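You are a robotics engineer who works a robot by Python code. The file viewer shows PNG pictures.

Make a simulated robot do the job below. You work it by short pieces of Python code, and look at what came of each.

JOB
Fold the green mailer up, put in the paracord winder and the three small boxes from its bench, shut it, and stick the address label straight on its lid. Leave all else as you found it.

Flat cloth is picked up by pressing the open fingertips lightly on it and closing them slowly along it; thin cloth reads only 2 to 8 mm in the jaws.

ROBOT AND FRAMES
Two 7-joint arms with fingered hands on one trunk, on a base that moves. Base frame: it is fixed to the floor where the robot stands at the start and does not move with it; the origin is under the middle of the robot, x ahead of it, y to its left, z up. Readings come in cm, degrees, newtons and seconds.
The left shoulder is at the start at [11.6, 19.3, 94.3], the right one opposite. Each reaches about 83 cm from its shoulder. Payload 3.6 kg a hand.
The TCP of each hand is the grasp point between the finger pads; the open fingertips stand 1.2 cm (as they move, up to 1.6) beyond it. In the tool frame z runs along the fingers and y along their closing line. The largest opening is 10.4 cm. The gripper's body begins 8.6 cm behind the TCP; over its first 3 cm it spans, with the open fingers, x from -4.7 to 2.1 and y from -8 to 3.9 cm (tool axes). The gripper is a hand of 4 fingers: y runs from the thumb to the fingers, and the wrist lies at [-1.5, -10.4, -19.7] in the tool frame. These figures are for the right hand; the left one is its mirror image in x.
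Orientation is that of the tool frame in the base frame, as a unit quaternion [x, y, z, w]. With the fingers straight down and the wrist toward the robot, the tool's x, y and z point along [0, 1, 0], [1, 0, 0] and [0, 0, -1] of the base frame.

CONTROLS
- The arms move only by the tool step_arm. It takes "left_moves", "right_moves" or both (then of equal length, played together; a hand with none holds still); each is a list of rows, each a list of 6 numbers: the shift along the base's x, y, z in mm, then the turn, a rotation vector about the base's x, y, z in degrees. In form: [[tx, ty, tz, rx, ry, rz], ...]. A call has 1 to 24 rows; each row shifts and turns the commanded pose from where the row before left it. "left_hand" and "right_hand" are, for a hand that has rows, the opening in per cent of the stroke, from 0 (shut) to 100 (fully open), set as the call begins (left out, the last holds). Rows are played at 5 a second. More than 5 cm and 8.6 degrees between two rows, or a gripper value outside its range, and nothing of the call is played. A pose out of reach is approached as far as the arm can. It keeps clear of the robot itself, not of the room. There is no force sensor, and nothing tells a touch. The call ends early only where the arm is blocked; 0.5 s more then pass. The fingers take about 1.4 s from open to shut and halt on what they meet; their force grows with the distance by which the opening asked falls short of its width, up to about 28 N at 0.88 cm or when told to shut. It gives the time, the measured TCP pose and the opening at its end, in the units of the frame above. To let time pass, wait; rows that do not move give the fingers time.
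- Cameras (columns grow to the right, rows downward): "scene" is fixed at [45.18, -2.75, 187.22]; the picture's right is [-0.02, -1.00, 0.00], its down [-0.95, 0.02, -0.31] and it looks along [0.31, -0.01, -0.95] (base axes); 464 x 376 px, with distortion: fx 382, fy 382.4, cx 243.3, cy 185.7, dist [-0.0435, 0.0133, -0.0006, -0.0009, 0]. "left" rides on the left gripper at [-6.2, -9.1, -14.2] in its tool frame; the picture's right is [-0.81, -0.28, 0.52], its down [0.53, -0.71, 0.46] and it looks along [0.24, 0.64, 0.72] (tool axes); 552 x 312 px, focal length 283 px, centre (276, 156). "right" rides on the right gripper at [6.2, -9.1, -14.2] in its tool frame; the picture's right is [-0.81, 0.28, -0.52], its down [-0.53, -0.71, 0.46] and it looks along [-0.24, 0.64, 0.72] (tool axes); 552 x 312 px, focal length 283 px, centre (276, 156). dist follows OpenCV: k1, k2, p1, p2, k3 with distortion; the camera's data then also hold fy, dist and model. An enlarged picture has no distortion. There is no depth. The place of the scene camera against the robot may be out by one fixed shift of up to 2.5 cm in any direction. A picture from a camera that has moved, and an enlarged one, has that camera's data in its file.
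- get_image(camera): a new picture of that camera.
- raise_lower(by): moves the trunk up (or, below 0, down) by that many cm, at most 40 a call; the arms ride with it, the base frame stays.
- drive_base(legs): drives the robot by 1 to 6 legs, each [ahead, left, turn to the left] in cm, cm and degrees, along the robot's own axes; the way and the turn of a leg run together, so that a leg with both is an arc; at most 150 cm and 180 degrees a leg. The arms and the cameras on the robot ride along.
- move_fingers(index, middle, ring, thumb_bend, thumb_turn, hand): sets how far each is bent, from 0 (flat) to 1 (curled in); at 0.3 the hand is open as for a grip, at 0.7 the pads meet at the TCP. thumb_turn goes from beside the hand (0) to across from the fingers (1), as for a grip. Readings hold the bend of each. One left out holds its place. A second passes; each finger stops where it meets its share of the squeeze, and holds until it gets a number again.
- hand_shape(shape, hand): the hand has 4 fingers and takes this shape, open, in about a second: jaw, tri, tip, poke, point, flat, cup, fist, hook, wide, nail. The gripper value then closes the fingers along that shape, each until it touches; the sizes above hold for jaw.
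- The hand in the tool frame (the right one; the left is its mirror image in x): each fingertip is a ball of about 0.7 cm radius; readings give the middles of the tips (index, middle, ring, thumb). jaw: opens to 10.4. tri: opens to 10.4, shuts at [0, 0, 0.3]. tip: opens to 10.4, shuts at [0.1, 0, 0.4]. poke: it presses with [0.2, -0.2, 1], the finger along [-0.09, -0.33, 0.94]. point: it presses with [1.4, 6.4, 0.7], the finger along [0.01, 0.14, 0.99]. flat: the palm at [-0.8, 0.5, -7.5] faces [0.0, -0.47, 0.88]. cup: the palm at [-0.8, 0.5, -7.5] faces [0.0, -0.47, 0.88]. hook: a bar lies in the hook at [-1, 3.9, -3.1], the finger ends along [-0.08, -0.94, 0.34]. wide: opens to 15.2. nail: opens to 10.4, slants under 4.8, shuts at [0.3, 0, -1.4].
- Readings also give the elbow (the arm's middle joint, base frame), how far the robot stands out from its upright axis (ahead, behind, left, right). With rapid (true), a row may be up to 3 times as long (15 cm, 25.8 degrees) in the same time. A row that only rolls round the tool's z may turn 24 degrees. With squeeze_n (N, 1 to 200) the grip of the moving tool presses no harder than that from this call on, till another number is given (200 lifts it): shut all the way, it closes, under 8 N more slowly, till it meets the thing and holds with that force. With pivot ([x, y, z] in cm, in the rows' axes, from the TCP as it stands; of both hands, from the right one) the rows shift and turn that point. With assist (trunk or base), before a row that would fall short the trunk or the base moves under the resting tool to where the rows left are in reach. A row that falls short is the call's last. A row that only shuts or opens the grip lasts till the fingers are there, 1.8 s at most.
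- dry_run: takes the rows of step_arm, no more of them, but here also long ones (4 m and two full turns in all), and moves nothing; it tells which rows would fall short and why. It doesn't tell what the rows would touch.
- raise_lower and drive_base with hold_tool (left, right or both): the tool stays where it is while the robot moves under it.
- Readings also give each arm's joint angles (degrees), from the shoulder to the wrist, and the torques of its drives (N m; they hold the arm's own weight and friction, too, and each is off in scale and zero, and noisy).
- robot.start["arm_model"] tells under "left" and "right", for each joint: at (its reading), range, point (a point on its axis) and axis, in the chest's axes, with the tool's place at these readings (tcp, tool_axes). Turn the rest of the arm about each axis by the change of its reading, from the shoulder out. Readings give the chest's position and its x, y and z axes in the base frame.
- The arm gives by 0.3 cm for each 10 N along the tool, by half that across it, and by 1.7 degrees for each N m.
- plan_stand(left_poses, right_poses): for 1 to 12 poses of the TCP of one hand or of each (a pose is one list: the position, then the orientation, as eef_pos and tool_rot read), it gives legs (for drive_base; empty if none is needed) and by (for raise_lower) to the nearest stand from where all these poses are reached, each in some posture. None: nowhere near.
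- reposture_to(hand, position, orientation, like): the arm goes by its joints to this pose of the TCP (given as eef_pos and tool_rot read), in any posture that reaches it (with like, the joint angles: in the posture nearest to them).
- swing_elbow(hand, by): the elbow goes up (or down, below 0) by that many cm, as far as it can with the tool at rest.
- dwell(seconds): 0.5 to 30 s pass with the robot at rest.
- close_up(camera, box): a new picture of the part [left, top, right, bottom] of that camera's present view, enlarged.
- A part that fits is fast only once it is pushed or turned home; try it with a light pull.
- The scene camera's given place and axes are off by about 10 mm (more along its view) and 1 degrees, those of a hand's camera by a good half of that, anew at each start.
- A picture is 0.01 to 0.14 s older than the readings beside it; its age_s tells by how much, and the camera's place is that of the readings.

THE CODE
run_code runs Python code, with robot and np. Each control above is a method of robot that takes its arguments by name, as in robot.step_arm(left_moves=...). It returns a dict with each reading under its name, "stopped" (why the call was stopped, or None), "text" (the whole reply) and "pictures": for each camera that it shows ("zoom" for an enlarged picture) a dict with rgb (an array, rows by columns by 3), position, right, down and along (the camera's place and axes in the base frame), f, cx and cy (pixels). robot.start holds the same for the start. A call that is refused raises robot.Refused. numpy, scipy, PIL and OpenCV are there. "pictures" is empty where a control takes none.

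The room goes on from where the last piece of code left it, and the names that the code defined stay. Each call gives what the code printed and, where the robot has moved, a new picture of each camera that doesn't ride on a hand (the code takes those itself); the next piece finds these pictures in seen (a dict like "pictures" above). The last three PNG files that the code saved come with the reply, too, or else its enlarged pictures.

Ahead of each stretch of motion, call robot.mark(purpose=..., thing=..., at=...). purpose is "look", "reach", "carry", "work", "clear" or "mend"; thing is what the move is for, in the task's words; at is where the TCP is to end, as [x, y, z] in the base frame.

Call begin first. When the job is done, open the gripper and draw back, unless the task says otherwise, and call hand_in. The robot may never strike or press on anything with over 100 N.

Request:
begin()

```text
The code runs in /workdir/runs/start0.
t: 0.0
left_eef_pos: [51.81, 12.87, 106.95]
left_tool_rot: [0.707, 0.707, 0.0, 0.0]
left_width: 10.38
left_shape: jaw
left_bend: [0.3, 0.3, 0.3, 0.3, 0.97]
left_fingertips: [[-0.64, 5.78, 0.3], [1.11, 5.91, 0.35], [2.8, 6.06, 0.0], [-0.03, -5.94, 0.23]]
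left_joint angles: [156.4, 34.8, -58.9, 96.8, 82.7, -115.2, 57.7]
left_joint torques: [9.66, -2.03, 7.25, -2.39, -0.5, 0.45, -0.06]
left_elbow: [35.43, 35.11, 107.42]
right_eef_pos: [42.86, -28.16, 107.87]
right_tool_rot: [0.707, 0.707, 0.0, 0.001]
right_width: 10.35
right_shape: jaw
right_bend: [0.3, 0.3, 0.3, 0.3, 0.97]
right_fingertips: [[0.59, 5.82, 0.3], [-1.12, 5.93, 0.42], [-2.77, 5.91, 0.0], [0.01, -5.84, 0.23]]
right_joint angles: [168.7, 63.2, -64.2, 106.4, -81.7, 115.2, -134.9]
right_joint torques: [5.88, -6.34, 5.33, -1.53, -0.31, -0.84, 0.04]
right_elbow: [23.5, -45.94, 105.21]
trunk travel left (down, up): [-17.4, 36.2]
robot x, y, heading: [0.04, 0.06, 0.1]
stands out: [59.4, 29.8, 42.7, 53.2]
chest position: [10.23, 0.02, 95.51]
chest axes: [[0.7554, 0.0, -0.6553], [0.0, 1.0, 0.0], [0.6553, 0.0, 0.7554]]
at 0 s; pictures: scene
```

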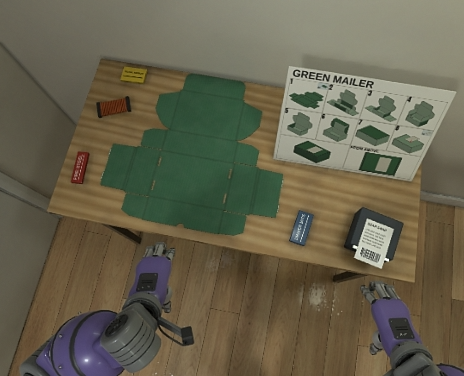

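```python
import json
print({k:(v if k not in('pictures','text') else None) for k,v in robot.start.items()})
p=robot.start['pictures']['scene']
print({k:v for k,v in p.items() if k!='rgb'})
from PIL import Image
def save(r,name,scale=1):
    im=Image.fromarray(r['rgb'].astype('uint8'))
    if scale!=1: im=im.resize((int(im.width*scale),int(im.height*scale)),Image.LANCZOS)
    im.save(name)
z=robot.close_up(camera='scene',box=[265,55,464,190])
print(z['pictures']['zoom']['rgb'].shape, z['text'])
save(z['pictures']['zoom'],'a.png')
z=robot.close_up(camera='scene',box=[90,60,300,250])
save(z['pictures']['zoom'],'b.png')
z=robot.close_up(camera='scene',box=[280,190,420,290])
save(z['pictures']['zoom'],'c.png')
```

```text
{'stopped': None, 'text': None, 't': 0.0, 'left_eef_pos': [51.81, 12.87, 106.95], 'left_tool_rot': [0.707, 0.707, 0.0, 0.0], 'left_width': 10.38, 'left_shape': 'jaw', 'left_bend': [0.3, 0.3, 0.3, 0.3, 0.97], 'left_fingertips': [[-0.64, 5.78, 0.3], [1.11, 5.91, 0.35], [2.8, 6.06, 0.0], [-0.03, -5.94, 0.23]], 'left_joint angles': [156.4, 34.8, -58.9, 96.8, 82.7, -115.2, 57.7], 'left_joint torques': [9.66, -2.03, 7.25, -2.39, -0.5, 0.45, -0.06], 'left_elbow': [35.43, 35.11, 107.42], 'right_eef_pos': [42.86, -28.16, 107.87], 'right_tool_rot': [0.707, 0.707, 0.0, 0.001], 'right_width': 10.35, 'right_shape': 'jaw', 'right_bend': [0.3, 0.3, 0.3, 0.3, 0.97], 'right_fingertips': [[0.59, 5.82, 0.3], [-1.12, 5.93, 0.42], [-2.77, 5.91, 0.0], [0.01, -5.84, 0.23]], 'right_joint angles': [168.7, 63.2, -64.2, 106.4, -81.7, 115.2, -134.9], 'right_joint torques': [5.88, -6.34, 5.33, -1.53, -0.31, -0.84, 0.04], 'right_elbow': [23.5, -45.94, 105.21], 'trunk travel left (down, up)': [-17.4, 36.2], 'robot x, y, heading': [0.04, 0.06, 0.1], 'stands out': [59.4, 29.8, 42.7, 53.2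], 'chest position': [10.23, 0.02, 95.51], 'chest axes': [[0.7554, 0.0, -0.6553], [0.0, 1.0, 0.0], [0.6553, 0.0, 0.7554]], 'pictures': None, 'arm_model': {'left': {'at': [156.38, 34.82, -58.86, 96.8, 82.7, -115.17, 57.74], 'range': [[-66.0, 170.0], [-23.0, 147.0], [-147.0, 147.0], [2.0, 144.0], [-164.0, 164.0], [-115.0, 115.0], [-172.0, 172.0]], 'point': [[2.0, 12.46, 0.0], [2.0, 19.26, 0.0], [5.08, 24.61, 7.04], [11.45, 35.03, 25.38], [9.41, 29.38, 32.95], [3.24, 14.4, 43.95], [8.62, 14.4, 42.8]], 'axis': [[0.0, -1.0, 0.0], [-0.9162, 0.0, 0.4007], [-0.3289, -0.571, -0.7522], [0.9025, -0.4245, -0.0724], [0.3149, 0.7654, -0.5613], [-0.1766, -0.5338, -0.827], [-0.9779, 0.0, 0.2089]], 'slides': [False, False, False, False, False, False, False], 'tcp': [24.05, 12.9, 35.89], 'tool_axes': [[0.0, 1.0, 0.0], [0.7554, 0.0, 0.6553], [0.6553, 0.0001, -0.7554]]}, 'right': {'at': [168.66, 63.23, -64.23, 106.4, -81.68, 115.16, -134.91], 'range': [[-66.0, 170.0], [-23.0, 147.0], [-147.0, 147.0], [2.0, 144.0], [-164.0, 164.0], [-115.0, 115.0], [-172.0, 172.0]], 'point': [[2.0, -12.46, 0.0], [2.0, -19.26, 0.0], [2.83, -27.62, 4.13], [3.98, -45.93, 16.33], [1.41, -42.19, 24.86], [-4.12, -29.63, 38.83], [1.26, -29.63, 37.68]], 'axis': [[0.0, -1.0, 0.0], [0.9805, 0.0, -0.1966], [0.0885, -0.8928, 0.4416], [-0.9593, -0.1958, -0.2035], [-0.2823, 0.6413, 0.7135], [-0.1479, 0.7058, -0.6928], [0.9779, -0.0002, -0.2089]], 'slides': [False, False, False, False, False, False, False], 'tcp': [16.69, -28.13, 30.78], 'tool_axes': [[0.0001, 1.0, -0.0004], [0.7553, 0.0002, 0.6553], [0.6553, -0.0003, -0.7553]]}}}
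{'position': array([ 45.18,  -2.75, 187.22]), 'right': array([-0.0245, -0.9997,  0.    ]), 'down': array([-0.9511,  0.0233, -0.308 ]), 'along': array([ 0.3079, -0.0075, -0.9514]), 'f': 382.0, 'cx': 243.3, 'cy': 185.7, 'fy': 382.4, 'dist': array([-0.0435,  0.0133, -0.0006, -0.0009,  0.    ]), 'model': 'radial', 'age_s': 0.116}
(380, 464, 3) 2.28 times; it has an f, cx and cy of its own
at 0 s; pictures: a.png, b.png, c.png
```

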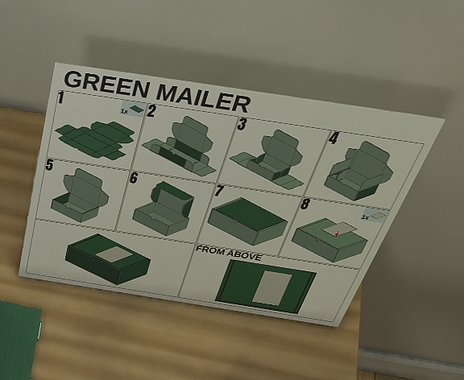

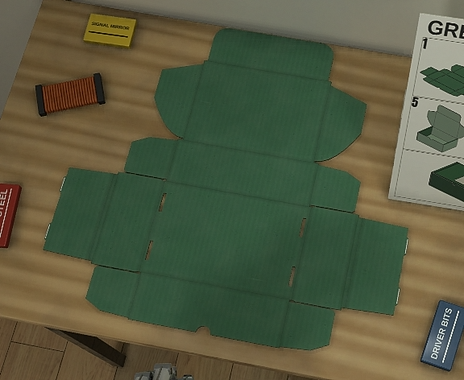

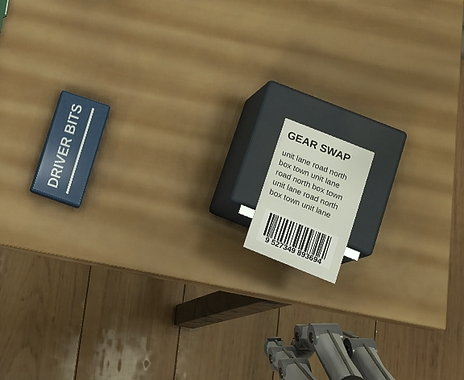

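```python
def zoom(box,cam='scene'):
    return robot.close_up(camera=cam,box=box)['pictures']['zoom']
def mont(ims,name,cols=2,scale=1):
    ims=[i['rgb'] if isinstance(i,dict) else i for i in ims]
    h=max(i.shape[0] for i in ims); w=max(i.shape[1] for i in ims)
    rows=(len(ims)+cols-1)//cols
    M=np.zeros((h*rows,w*cols,3),'uint8')
    for k,i in enumerate(ims):
        M[(k//cols)*h:(k//cols)*h+i.shape[0],(k%cols)*w:(k%cols)*w+i.shape[1]]=i
    im=Image.fromarray(M)
    if scale!=1: im=im.resize((int(im.width*scale),int(im.height*scale)),Image.LANCZOS)
    im.save(name)
cs=[(307,98),(342,102),(381,106),(420,111),(298,124),(334,129),(373,135),(409,141)]
ims=[zoom([x-26,y-21,x+26,y+21]) for x,y in cs]
mont(ims[:4],'a.png',2,1.4); mont(ims[4:],'b.png',2,1.4)
mont([zoom([280,130,345,175]),zoom([345,135,420,185])],'c.png',2,1.4)
```

```text
at 0 s; pictures: a.png, b.png, c.png
```

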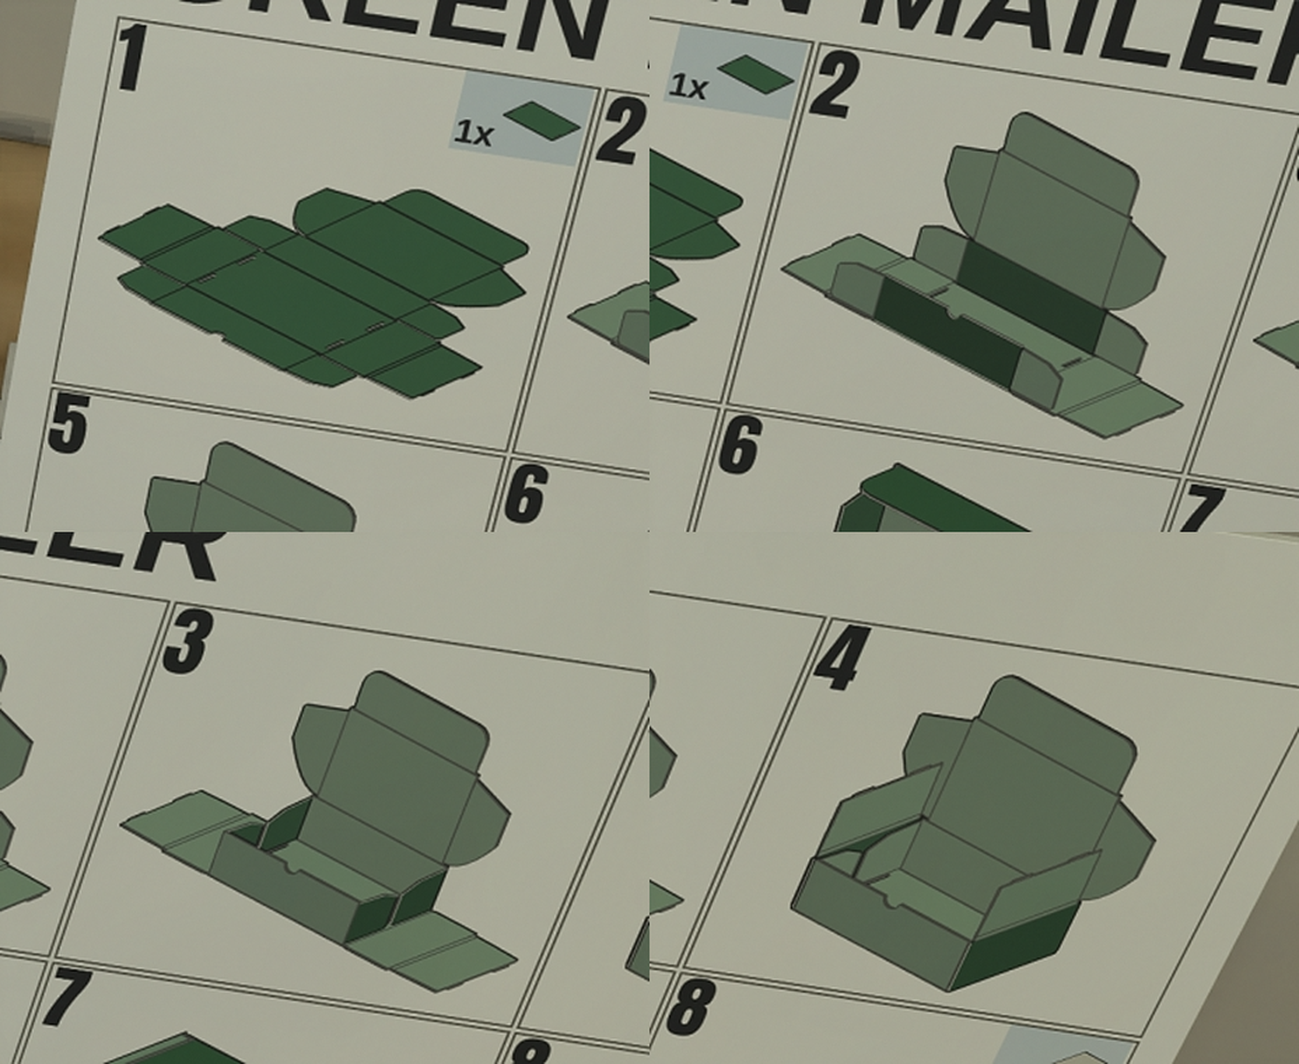

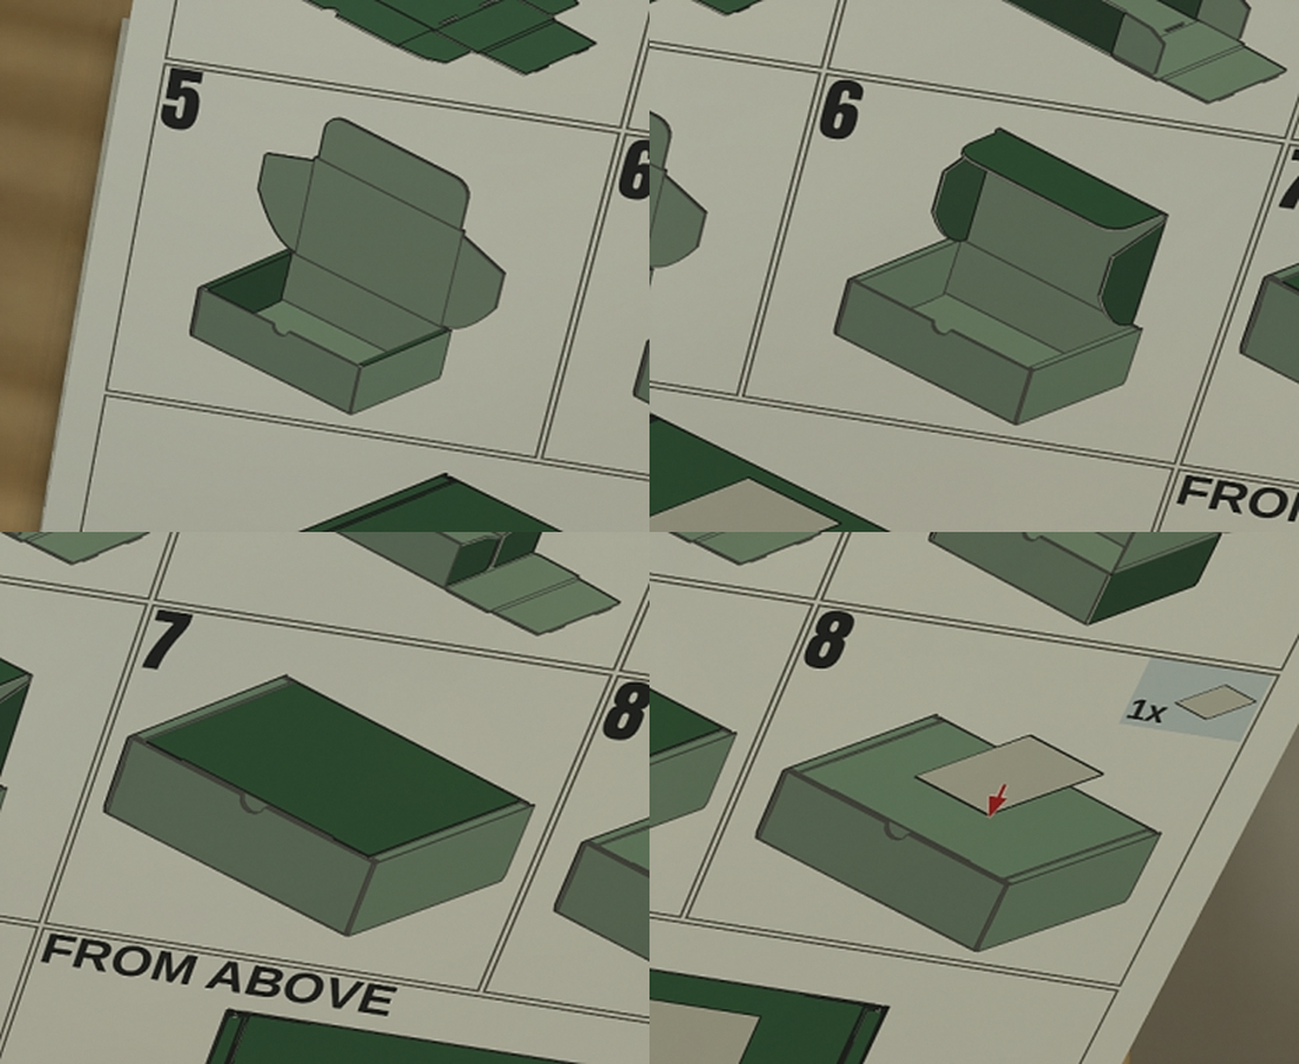

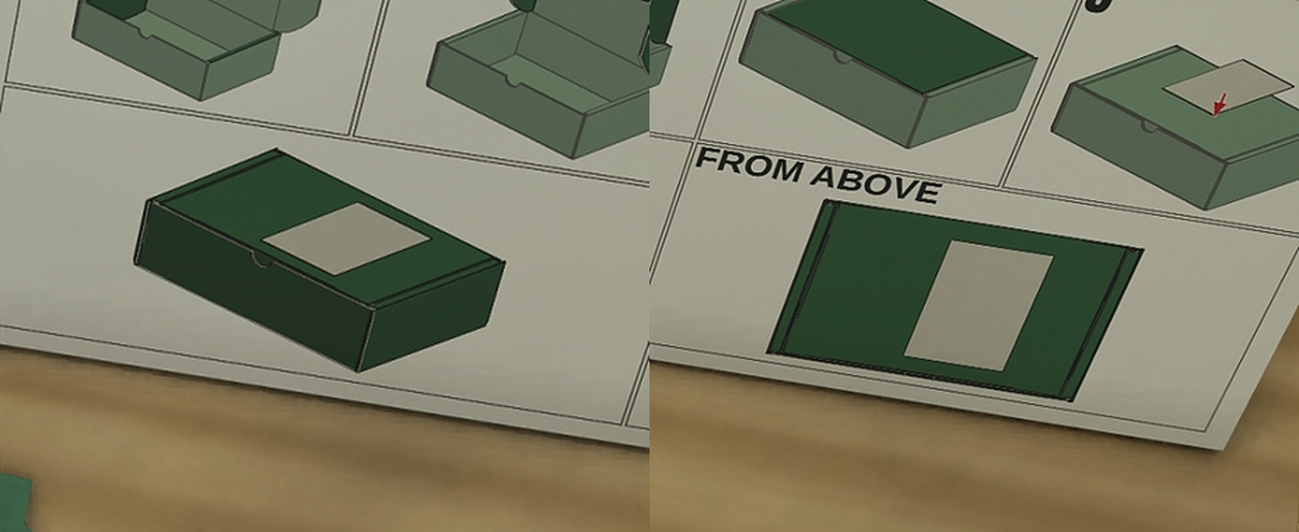

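```python
L=robot.get_image(camera='left')['pictures']['left']; R=robot.get_image(camera='right')['pictures']['right']
S0=robot.get_image(camera='scene')['pictures']['scene']
for p in (L,R): print({k:v for k,v in p.items() if k!='rgb'})
save(L,'a.png',2); save(R,'b.png',2); save(S0,'c.png',2.5)
L0,R0=L,R
```

```text
{'position': array([ 42.72,   6.67, 121.19]), 'right': array([-0.2755, -0.8106, -0.5169]), 'down': array([-0.7137,  0.5326, -0.4549]), 'along': array([ 0.6441,  0.2437, -0.7252]), 'f': 282.6, 'cx': 276.0, 'cy': 156.0, 'age_s': 0.102}
{'position': array([ 33.81, -21.84, 122.08]), 'right': array([ 0.2747, -0.8093,  0.5192]), 'down': array([-0.7132, -0.5337, -0.4546]), 'along': array([ 0.645 , -0.2455, -0.7237]), 'f': 282.6, 'cx': 276.0, 'cy': 156.0, 'age_s': 0.105}
at 0 s; pictures: a.png, b.png, c.png
```

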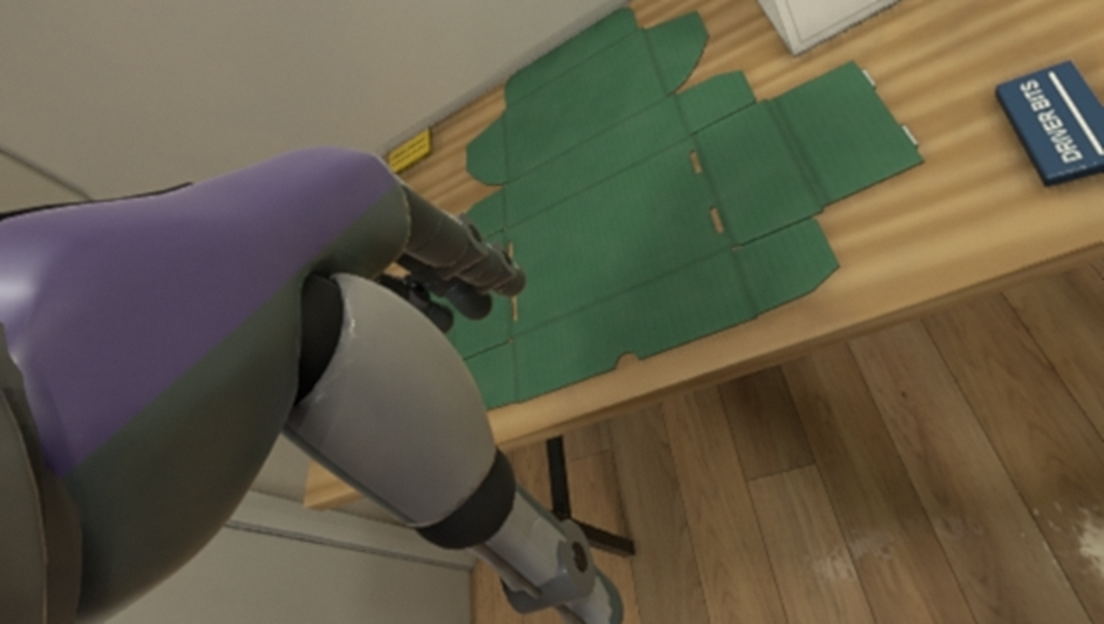

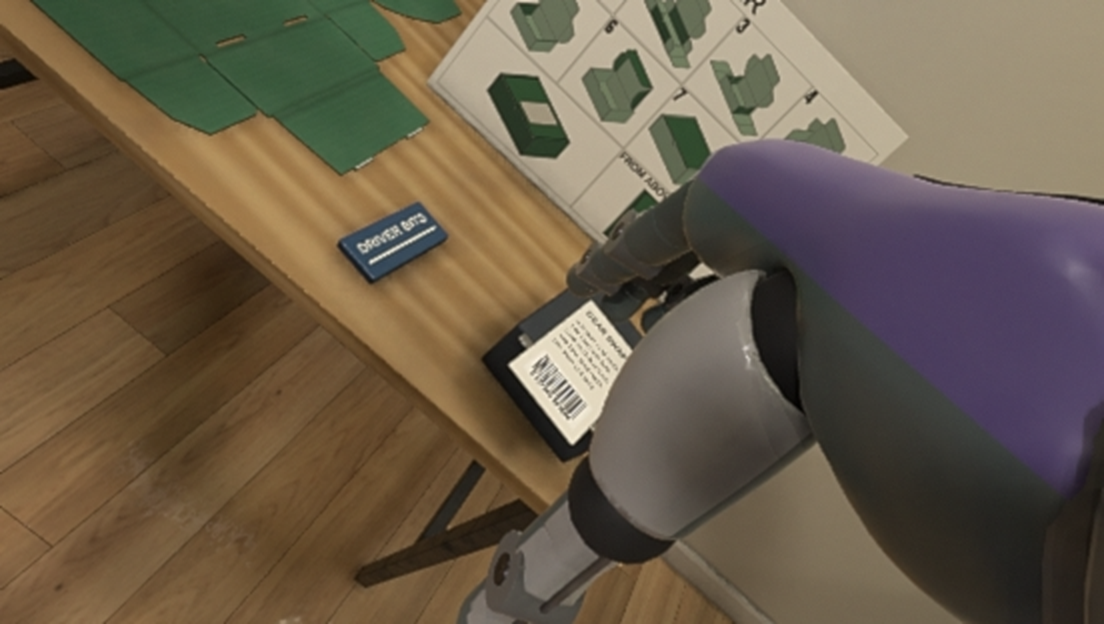

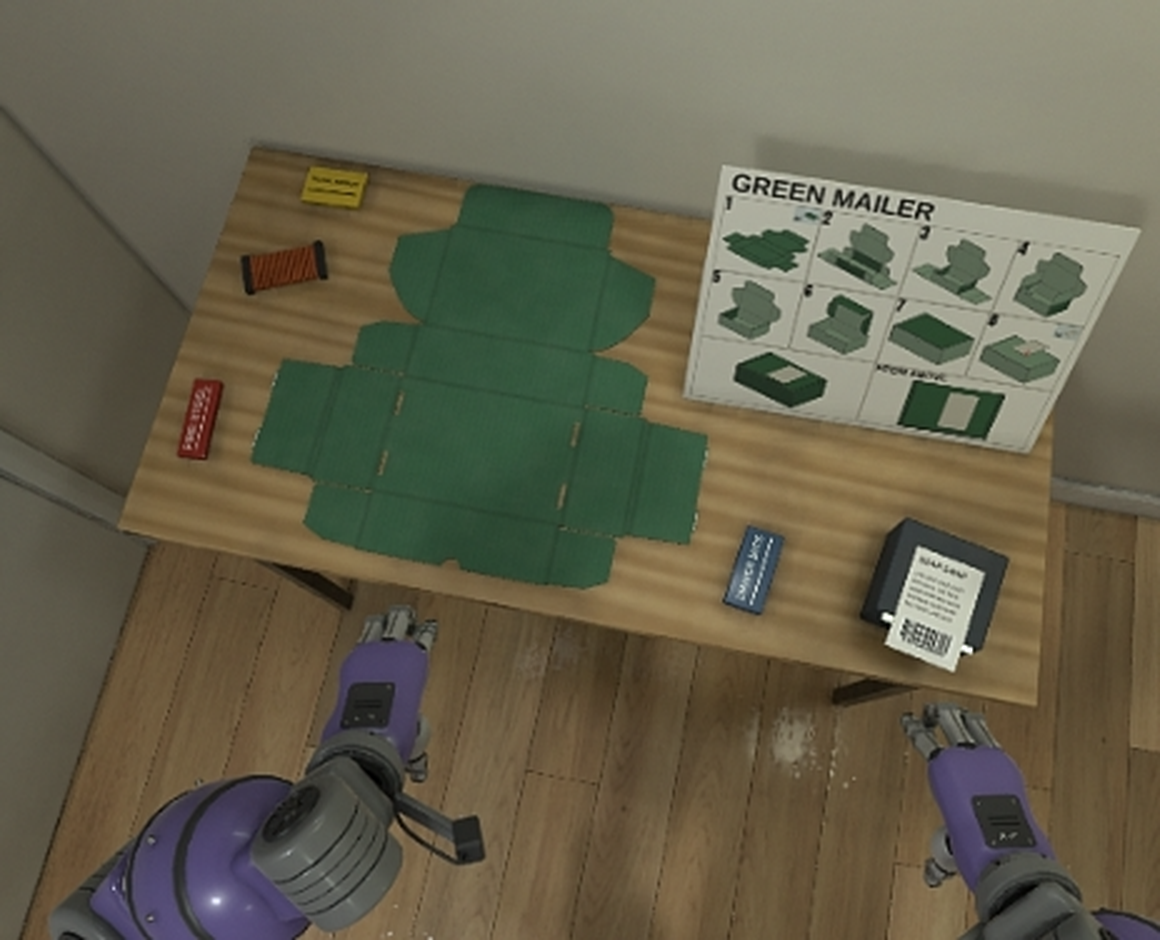

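```python
import cv2
from scipy.spatial.transform import Rotation as Rot
from PIL import ImageDraw
def ray(p,u,v):
    x=(u-p['cx'])/p['f']; y=(v-p['cy'])/p.get('fy',p['f'])
    if p.get('dist') is not None and np.any(p['dist']):
        xy=cv2.undistortPoints(np.array([[[x,y]]],float),np.eye(3),np.array(p['dist'],float))[0,0]; x,y=xy
    d=np.array(p['along'])+x*np.array(p['right'])+y*np.array(p['down'])
    return np.array(p['position'],float),d/np.linalg.norm(d)
def proj(p,P):
    P=np.atleast_2d(P)-np.array(p['position'])
    z=P@np.array(p['along']); x=P@np.array(p['right'])/z; y=P@np.array(p['down'])/z
    if p.get('dist') is not None and np.any(p['dist']):
        k1,k2,p1,p2,k3=p['dist']; r2=x*x+y*y; k=1+k1*r2+k2*r2**2+k3*r2**3
        x,y=x*k+2*p1*x*y+p2*(r2+2*x*x), y*k+p1*(r2+2*y*y)+2*p2*x*y
    return np.stack([x*p['f']+p['cx'],y*p.get('fy',p['f'])+p['cy']],1)
def onz(p,u,v,z):
    o,d=ray(p,u,v); return o+d*(z-o[2])/d[2]
def tri(obs):
    A=np.zeros((3,3));b=np.zeros(3)
    rs=[ray(*o) for o in obs]
    for o,d in rs:
        M=np.eye(3)-np.outer(d,d);A+=M;b+=M@o
    P=np.linalg.solve(A,b)
    return P,[float(np.linalg.norm(np.cross(P-o,d))) for o,d in rs]
np.set_printoptions(precision=2,suppress=True,linewidth=160)
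pts={'RinnerFront':((688,544),(922,161),(343,175)),'RinnerBack':((708,436),(852,62),(429,122)),
'card':((684,398),(795,56),(428,81)),'RearF':((615,539),(816,219),(256,114)),'RearB':((648,375),(741,71),(404,49)),'slotRf':((562,495),(716,220),(231,41)),'slotRb':((575,433),(696,162),(295,21))}
for k,(s,l,r) in pts.items():
    ob=[(S0,s[0]/2.5,s[1]/2.5),(L0,l[0]/2,l[1]/2),(R0,r[0]/2,r[1]/2)]
    print(k,tri(ob),tri(ob[1:]))
Za=zoom([95,135,185,235]);Zb=zoom([200,140,290,240]);Zc=zoom([150,65,270,165])
save(Za,'a.png',2.5);save(Zb,'b.png',2.5);save(Zc,'c.png',2.5)
print({k:v for k,v in Za.items() if k!='rgb'},Za['rgb'].shape)
```

```text
RinnerFront (array([ 70.38, -12.22,  80.78]), [0.5727049861980048, 0.6293751692635159, 0.2759949881712412]) (array([ 71.5 , -12.21,  79.73]), [0.02032699422388673, 0.020326994223889387])
RinnerBack (array([ 83.18, -15.07,  81.07]), [0.5676514050870614, 0.6668128699834883, 0.18794701353966206]) (array([ 84.61, -15.07,  80.02]), [0.042663413183317865, 0.042663413183308185])
card (array([ 87.76, -12.38,  81.71]), [0.5508849189435641, 0.6422669235673344, 0.2713036496397384]) (array([ 89.28, -12.3 ,  80.68]), [0.114291218214102, 0.11429121821409687])
RearF (array([70.9 , -3.77, 80.89]), [0.46403257802284986, 0.5434488457437666, 0.09531612107271527]) (array([71.66, -3.52, 80.15]), [0.1528848634130587, 0.152884863413049])
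RearB (array([90.9 , -8.22, 81.25]), [0.4928392885538056, 0.5727864103192929, 0.08835956018960753]) (array([92.16, -8.02, 80.41]), [0.10002470789728664, 0.10002470789728594])
slotRf (array([76.15,  2.25, 81.35]), [0.498465705544347, 0.6285258333775112, 0.1563227621908717]) (array([77.31,  2.71, 80.3 ]), [0.10063502557502575, 0.10063502557502015])
slotRb (array([83.63,  0.59, 81.39]), [0.41801742991198537, 0.5354145261340825, 0.1353851084947094]) (array([84.78,  0.94, 80.5 ]), [0.08930332517428159, 0.08930332517426856])
{'position': array([ 45.18,  -2.75, 187.22]), 'right': array([-0.02, -1.  ,  0.  ]), 'down': array([-0.95,  0.02, -0.31]), 'along': array([ 0.31, -0.01, -0.95]), 'f': 1445.0, 'cx': 624.4, 'cy': 192.6, 'age_s': 0.116} (380, 464, 3)
at 0 s; pictures: a.png, b.png, c.png
```

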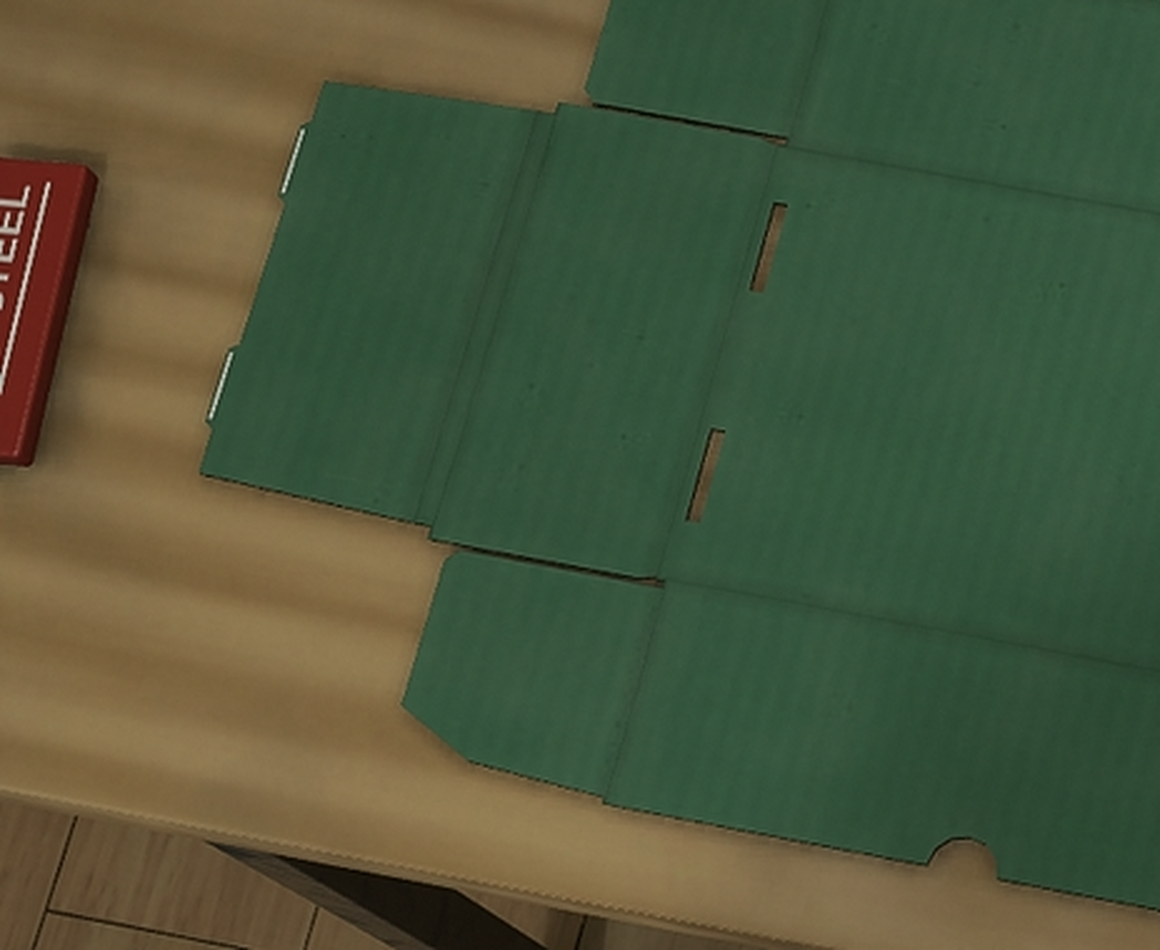

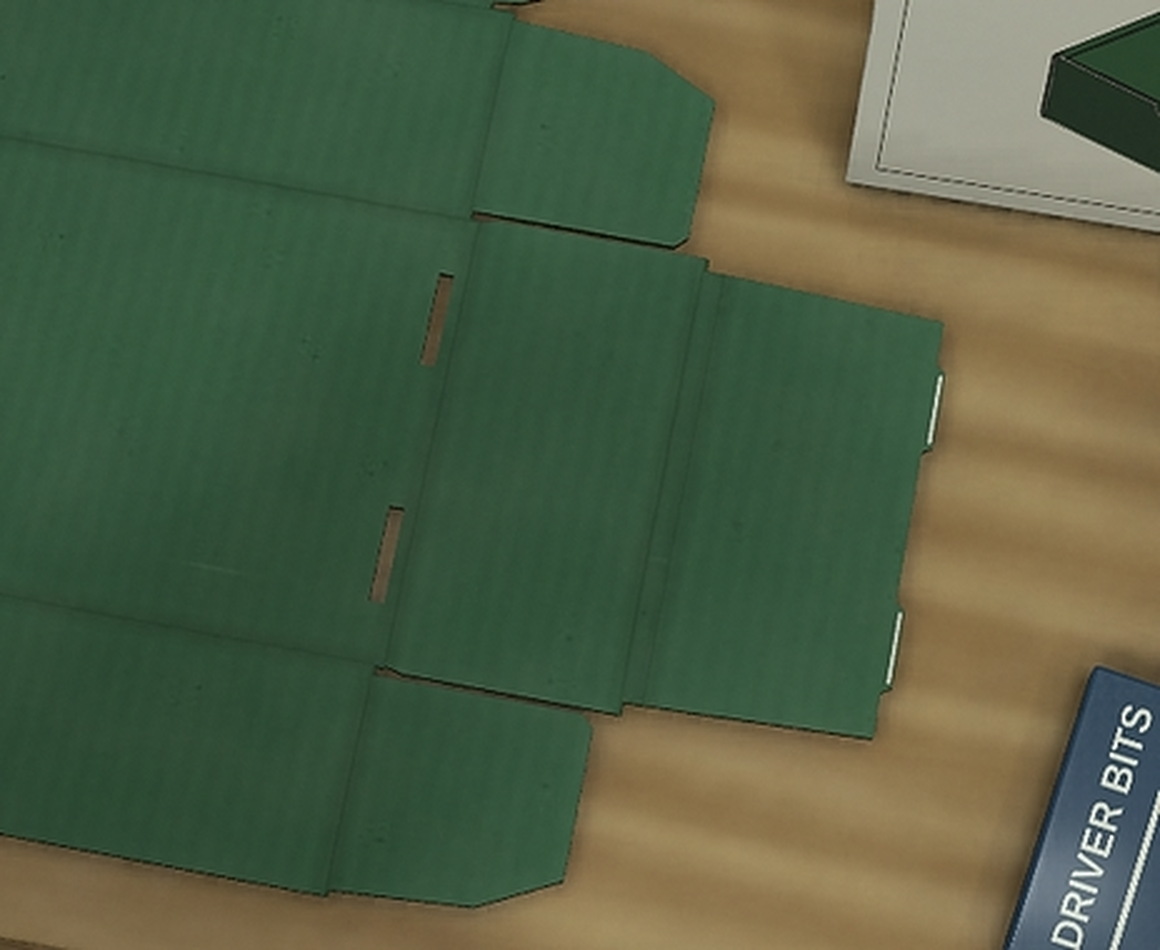

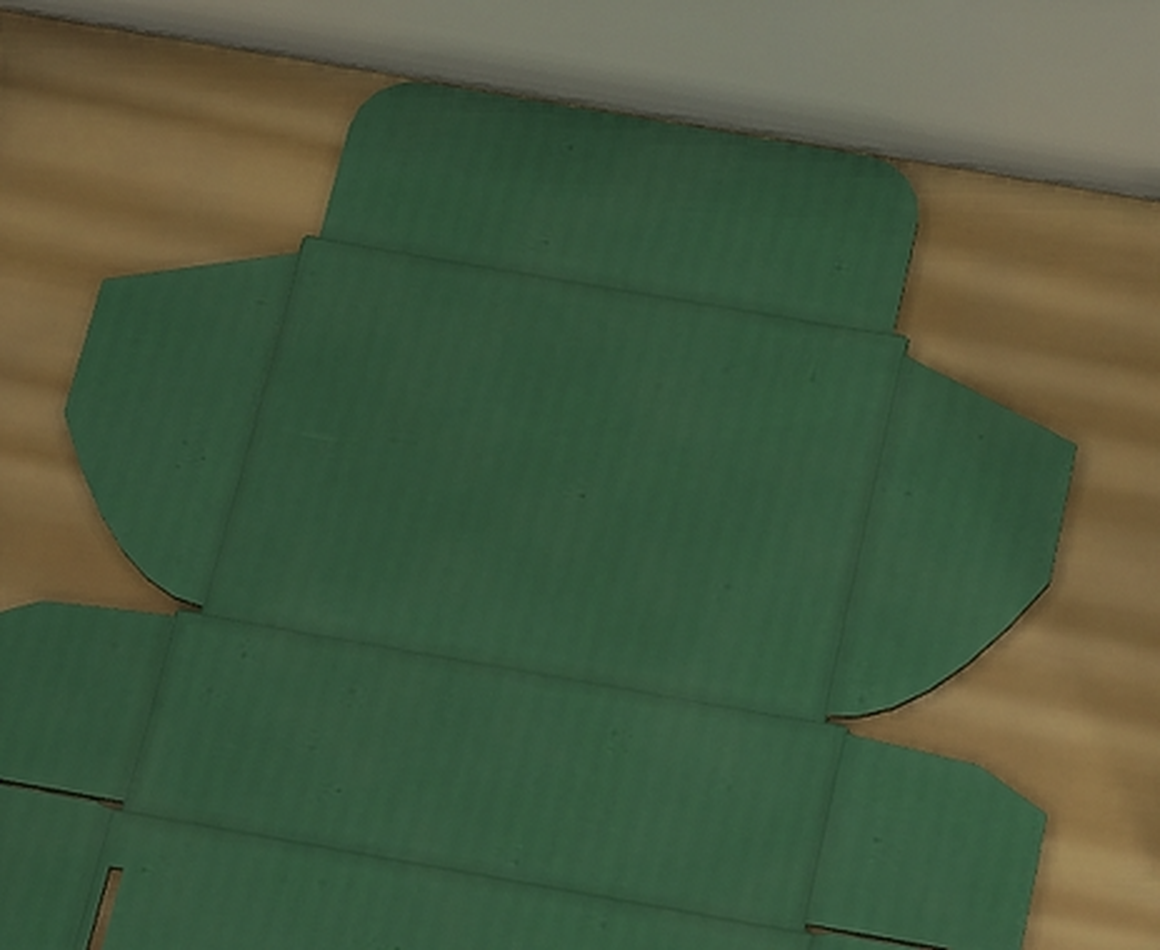

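```python
def W(p,u,v,s=2.5,z=80.3): return onz(p,u/s,v/s,z)
P={}
for k,(p,u,v) in dict(bFL=(Za,661,581),bBL=(Za,779,147),bFR=(Zb,386,667),bBR=(Zb,479,220),
 oLF=(Za,431,539),oLB=(Za,559,103),sLF=(Za,417,521),sLB=(Za,535,113),iLF=(Za,201,473),iLB=(Za,326,82),
 oRF=(Zb,621,714),oRB=(Zb,708,260),sRF=(Zb,648,706),sRB=(Zb,724,276),iRF=(Zb,873,738),iRB=(Zb,943,324),
 tabL1=(Za,302,126),tabL2=(Za,281,193),tabL3=(Za,229,351),tabL4=(Za,207,419),
 fL=(Za,604,803),fR=(Zb,329,895),eFL1=(Za,403,704),eFL2=(Za,469,761),eFL3=(Za,444,561),eFL0=(Za,664,587),
 eFR1=(Zb,563,882),eFR2=(Zb,476,906),eFR3=(Zb,592,726),eFR0=(Zb,374,673),
 eBR1=(Zb,715,102),eBR2=(Zb,648,52),eBR3=(Zb,690,239),eBR0=(Zb,473,213),
 kL=(Zc,177,612),kR=(Zc,848,728),lidBL=(Zc,203,612),lidBR=(Zc,826,722),lidFL=(Zc,305,237),lidFR=(Zc,907,338),
 dL1=(Zc,104,280),dL2=(Zc,65,412),dL0=(Zc,298,254),dR1=(Zc,1077,447),dR2=(Zc,1050,584),dR0=(Zc,906,357),tL=(Zc,410,83),tR=(Zc,870,157),tL0=(Zc,322,237),tR0=(Zc,895,333),
 slL1=(Za,774,203),slL2=(Za,764,293),slL3=(Za,711,429),slL4=(Za,699,522),notch=(Za,966,838),
 tbBL=(Zc,0,12),tbBR=(Zc,1160,204),tbF1=(Za,0,790),tbF2=(Za,800,941)).items():
    P[k]=W(p,u,v)
C=(P['bFL']+P['bBL']+P['bFR']+P['bBR'])/4
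ey=(P['iLF']+P['iLB']-P['iRF']-P['iRB']); ey/=np.linalg.norm(ey); ex=np.cross(ey,[0,0,1])
print(C,np.degrees(np.arctan2(ex[1],ex[0])))
for k,v in P.items(): print(k,v[:2],np.array([(v-C)@ex,(v-C)@ey]))
Zd=zoom([85,55,160,125]);Ze=zoom([55,135,115,195]);Zf=zoom([275,195,335,255]);Zg=zoom([335,200,415,275])
mont([Zd,Ze,Zf,Zg],'a.png',2,1.5)
Zr=zoom([220,120,340,240],'right'); save(Zr,'b.png',2)
Zl=zoom([200,0,480,220],'left'); save(Zl,'c.png',2.5)
```

```text
[82.09 11.57 80.3 ] -12.266958065327769
bFL [77.24 24.23] [-7.43 11.34]
bBL [91.67 21.2 ] [ 7.32 11.45]
bFR [72.49  1.96] [ -7.33 -11.43]
bBR [86.94 -1.11] [  7.44 -11.36]
oLF [78.77 31.42] [-7.46 18.69]
oLB [93.38 28.35] [ 7.47 18.8 ]
sLF [79.36 31.89] [-6.98 19.28]
sLB [93.05 29.1 ] [ 6.99 19.46]
iLF [81.1  38.73] [-6.73 26.33]
iLB [94.3  35.91] [ 6.77 26.38]
oRF [70.86 -5.12] [ -7.43 -18.69]
oRB [85.42 -8.28] [  7.48 -18.69]
sRF [71.08 -5.94] [ -7.03 -19.45]
sRB [84.87 -8.77] [  7.04 -19.28]
iRF [ 69.93 -12.69] [ -6.73 -26.29]
iRB [ 83.1  -15.55] [  6.76 -26.28]
tabL1 [92.78 36.56] [ 5.14 26.69]
tabL2 [90.46 37.03] [ 2.78 26.66]
tabL3 [85.13 38.22] [-2.69 26.68]
tabL4 [82.87 38.7 ] [-4.99 26.68]
fL [70.28 25.59] [-14.52  11.19]
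fR [65.55  3.72] [-14.49 -11.18]
eFL1 [73.52 31.89] [-12.69  18.04]
eFL2 [71.68 29.76] [-14.03  15.56]
eFL3 [78.05 30.96] [-8.07 18.09]
eFL0 [77.04 24.13] [-7.59 11.2 ]
eFR1 [65.77 -3.24] [-12.79 -17.94]
eFR2 [65.12 -0.64] [-13.99 -15.54]
eFR3 [70.51 -4.23] [ -7.96 -17.9 ]
eFR0 [72.31  2.33] [ -7.59 -11.11]
eBR1 [90.79 -8.7 ] [ 12.81 -17.96]
eBR2 [92.58 -6.62] [ 14.12 -15.55]
eBR3 [86.14 -7.74] [  8.06 -18.01]
eBR0 [87.18 -0.92] [  7.64 -11.13]
kL [98.7  19.47] [14.56 11.25]
kR [94.02 -2.38] [ 14.63 -11.1 ]
lidBL [98.68 18.62] [14.72 10.41]
lidBR [94.25 -1.67] [ 14.7  -10.36]
lidFL [112.64  15.65] [28.99 10.48]
lidFR [108.26  -4.65] [ 29.03 -10.29]
dL1 [111.15  22.39] [26.1  16.75]
dL2 [106.16  23.47] [20.99 16.75]
dL0 [111.99  15.87] [28.31 10.56]
dR1 [104.02 -10.19] [ 26.06 -16.6 ]
dR2 [99.01 -9.11] [ 20.93 -16.61]
dR0 [107.54  -4.6 ] [ 28.31 -10.39]
tL [118.62  12.2 ] [35.57  8.37]
tR [115.3   -3.57] [35.67 -7.73]
tL0 [112.63  15.07] [29.1   9.91]
tR0 [108.46  -4.25] [29.14 -9.86]
slL1 [89.73 21.28] [ 5.41 11.11]
slL2 [86.67 21.47] [ 2.38 10.64]
slL3 [82.16 22.92] [-2.34 11.11]
slL4 [79.12 23.15] [-5.36 10.68]
notch [68.93 14.62] [-13.5    0.18]
tbBL [121.83  26.45] [35.68 22.98]
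tbBR [113.22 -13.38] [ 35.72 -17.77]
tbF1 [71.13 43.89] [-17.57  29.25]
tbF2 [65.91 19.49] [-17.49   4.3 ]
at 0 s; pictures: a.png, b.png, c.png
```

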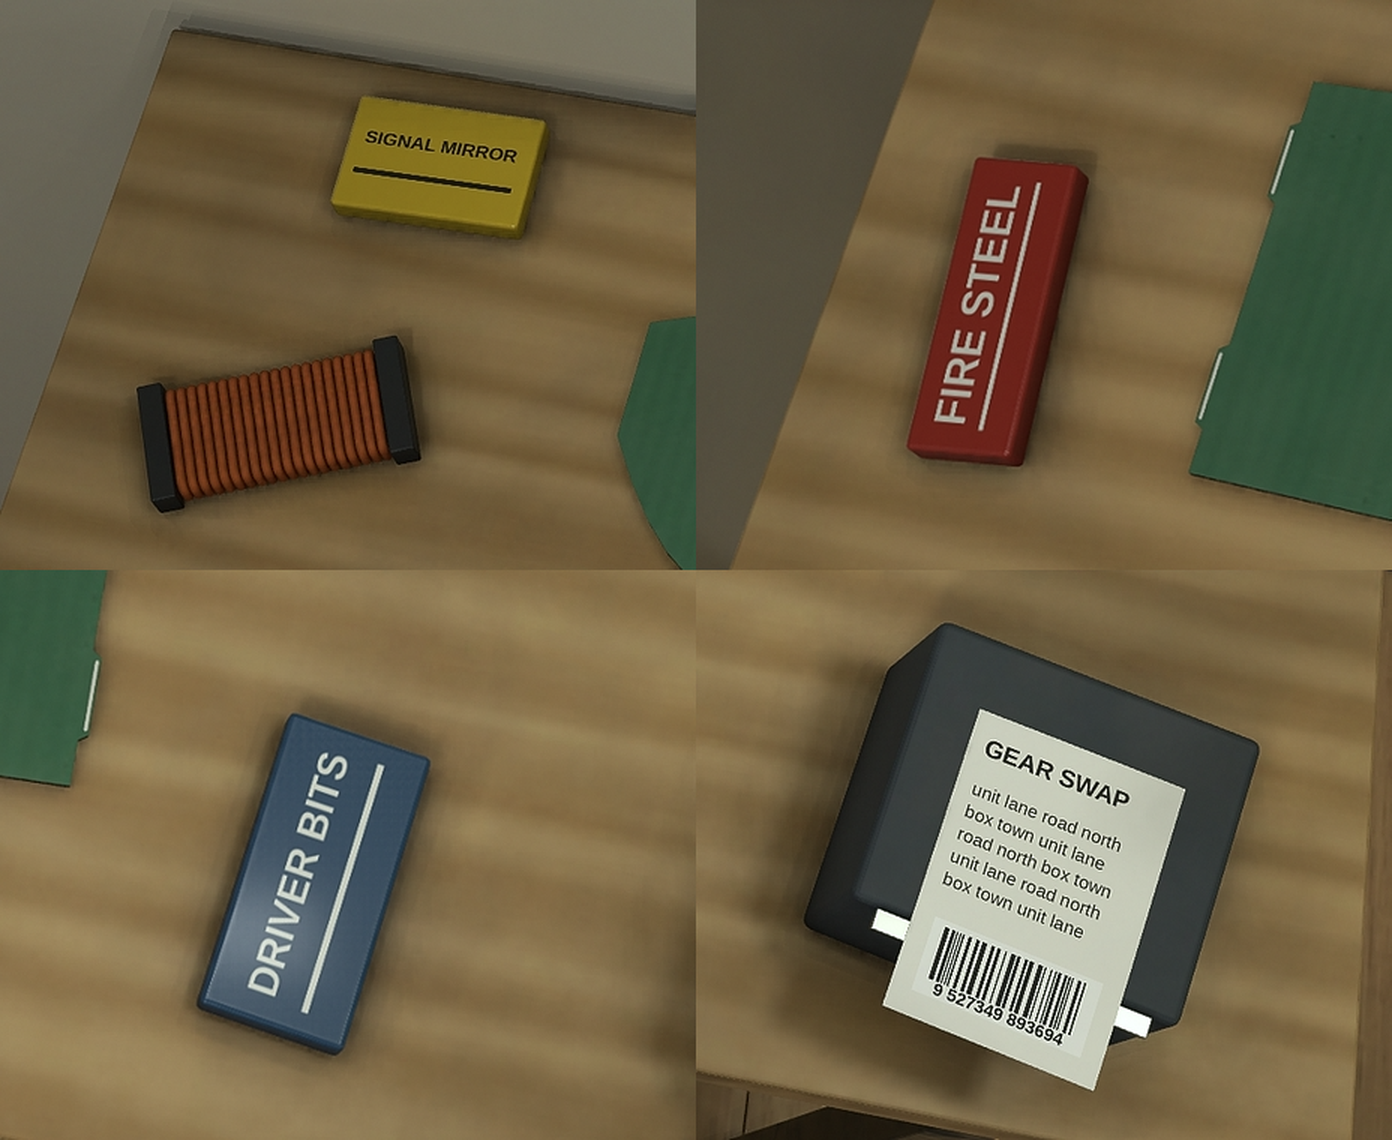

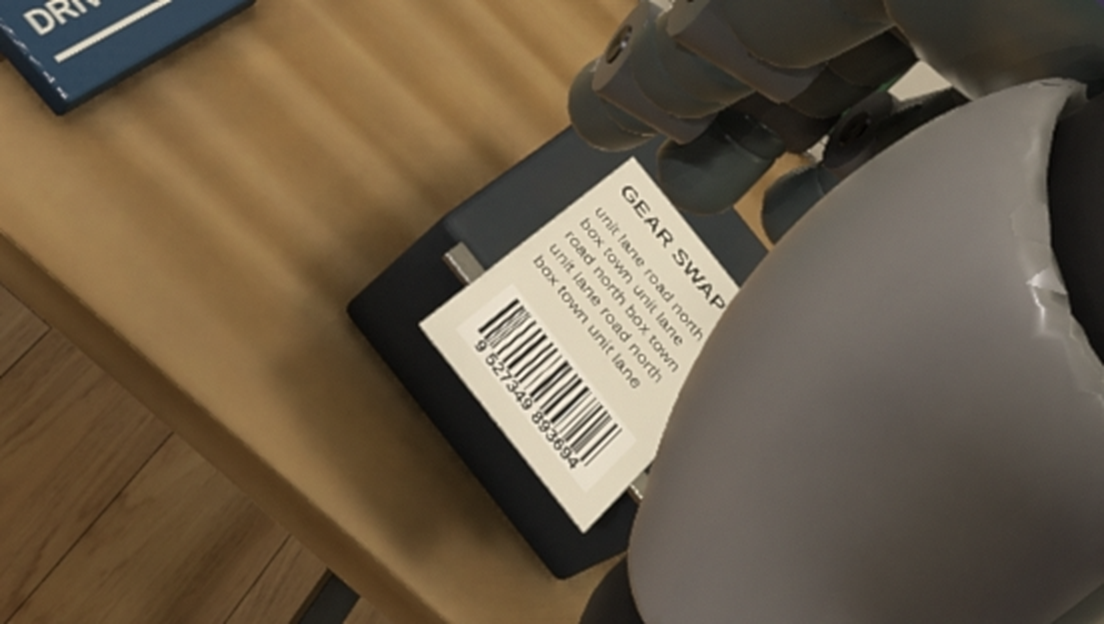

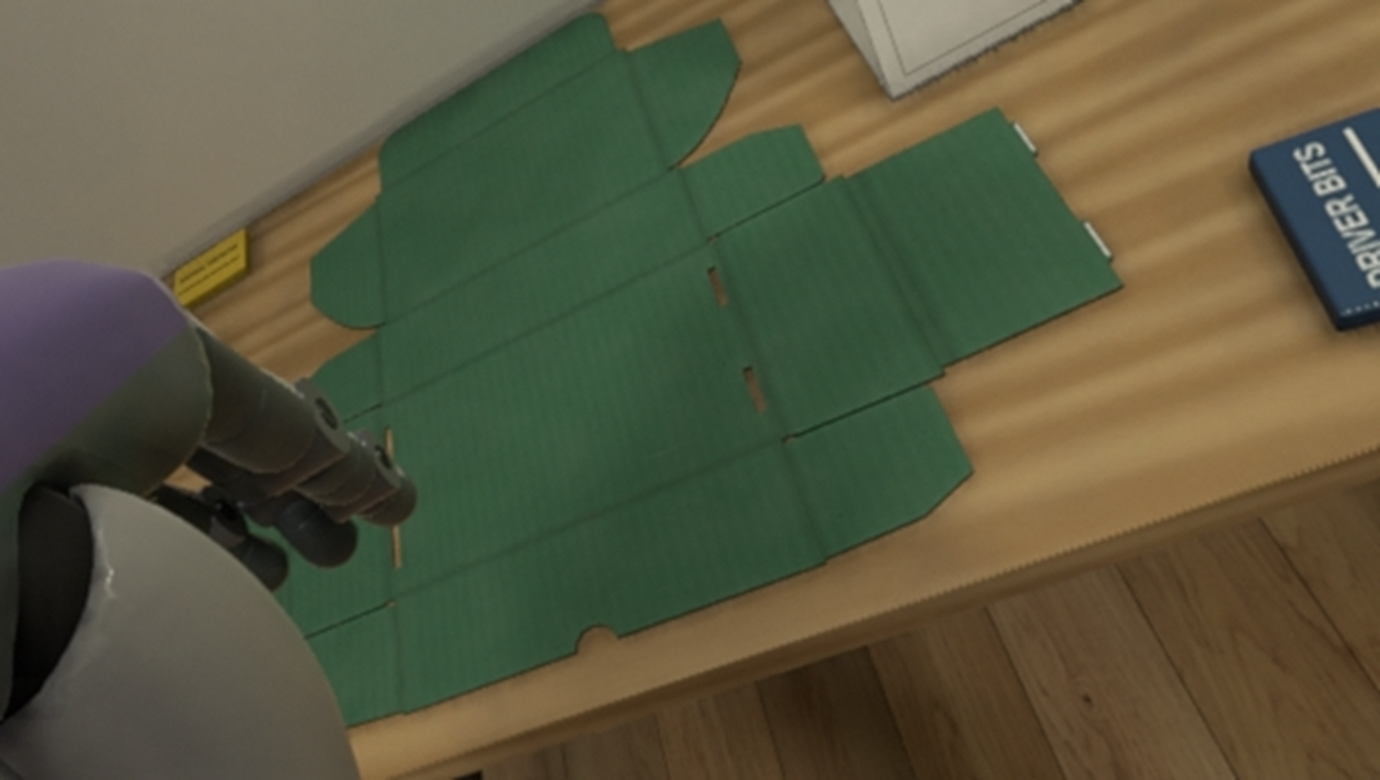

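```python
def hires(cam,box,tw,th):
    out=[]
    l,t,r,b=box
    xs=np.arange(l,r,tw*0.85); ys=np.arange(t,b,th*0.85)
    Wd,Hd=(464,376) if cam=='scene' else (552,312)
    for y in ys:
        for x in xs:
            x=min(x,Wd-tw);y=min(y,Hd-th)
            out.append(zoom([int(x),int(y),int(x+tw),int(y+th)],cam))
    return out
def rect(ps,org,e1,e2,a,b,res=30):
    # image: right = e1 from a0..a1, down = e2 from b0..b1
    A,B=np.meshgrid(np.arange(a[0],a[1],1/res),np.arange(b[0],b[1],1/res))
    Pw=org+A[...,None]*e1+B[...,None]*e2
    out=np.zeros(A.shape+(3,),'uint8'); best=np.zeros(A.shape)
    for p in ps:
        uv=proj(p,Pw.reshape(-1,3)).reshape(A.shape+(2,)).astype('float32')-0.5
        h,w=p['rgb'].shape[:2]
        m=np.minimum(np.minimum(uv[...,0],w-1-uv[...,0]),np.minimum(uv[...,1],h-1-uv[...,1]))
        im=cv2.remap(p['rgb'],uv[...,0],uv[...,1],cv2.INTER_CUBIC)
        k=m>best; out[k]=im[k]; best[k]=m[k]
    return out
HS=hires('scene',[95,65,290,240],90,74); HL=hires('left',[220,0,470,215],110,62); HR=hires('right',[10,0,240,95],110,62)
print(len(HS),len(HL),len(HR),HL[0]['rgb'].shape,HL[0]['f'])
for n,H in (('a',HS),('b',HL),('c',HR)):
    Image.fromarray(rect(H,C,-ey,-ex,(-29,29),(-38,19),22)).save(n+'.png')
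for nm,uv in dict(cornerfloor=(150,545),leftwallfloor=(30,830),backfloor=(1100,505),legL=(351,605),legR=(838,700)).items():
    q=onz(S0,uv[0]/2.5,uv[1]/2.5,0); print(nm,q,(q-C)@ex,(q-C)@ey)
for nm,uv in dict(tFL=(118,528),tBL=(252,147),tFR=(1036,705),cardL=(684,398),cardR=(1030,451)).items():
    q=onz(S0,uv[0]/2.5,uv[1]/2.5,80.1); print(nm,q,(q-C)@ex,(q-C)@ey)
```

```text
9 15 6 (312, 552, 3) 1418.0
cornerfloor [90.86 88.84  0.  ] -7.841748377712375 77.37099299886646
leftwallfloor [ 36.77 105.22   0.  ] -64.1770920497972 81.88316947229313
backfloor [  94.46 -105.16   -0.  ] 36.89354841096818 -111.43481109818025
legL [77.84 47.23  0.  ] -11.723735269720333 33.94517580682399
legR [ 57.2  -47.15   0.  ] -11.840039666028664 -62.66280201330833
tFL [73.43 53.69 80.1 ] -17.40798546029169 39.31704440055387
tBL [125.43  42.81  80.1 ] 35.71507979986936 39.737579934199935
tFR [ 50.82 -50.07  80.1 ] -17.45501605285741 -66.87652179480132
cardL [ 88.01 -12.94  80.1 ] 11.000789971335527 -22.690592181543057
cardR [ 80.26 -54.04  80.1 ] 12.155413219988258 -64.49738795381911
at 0 s; pictures: a.png, b.png, c.png
```

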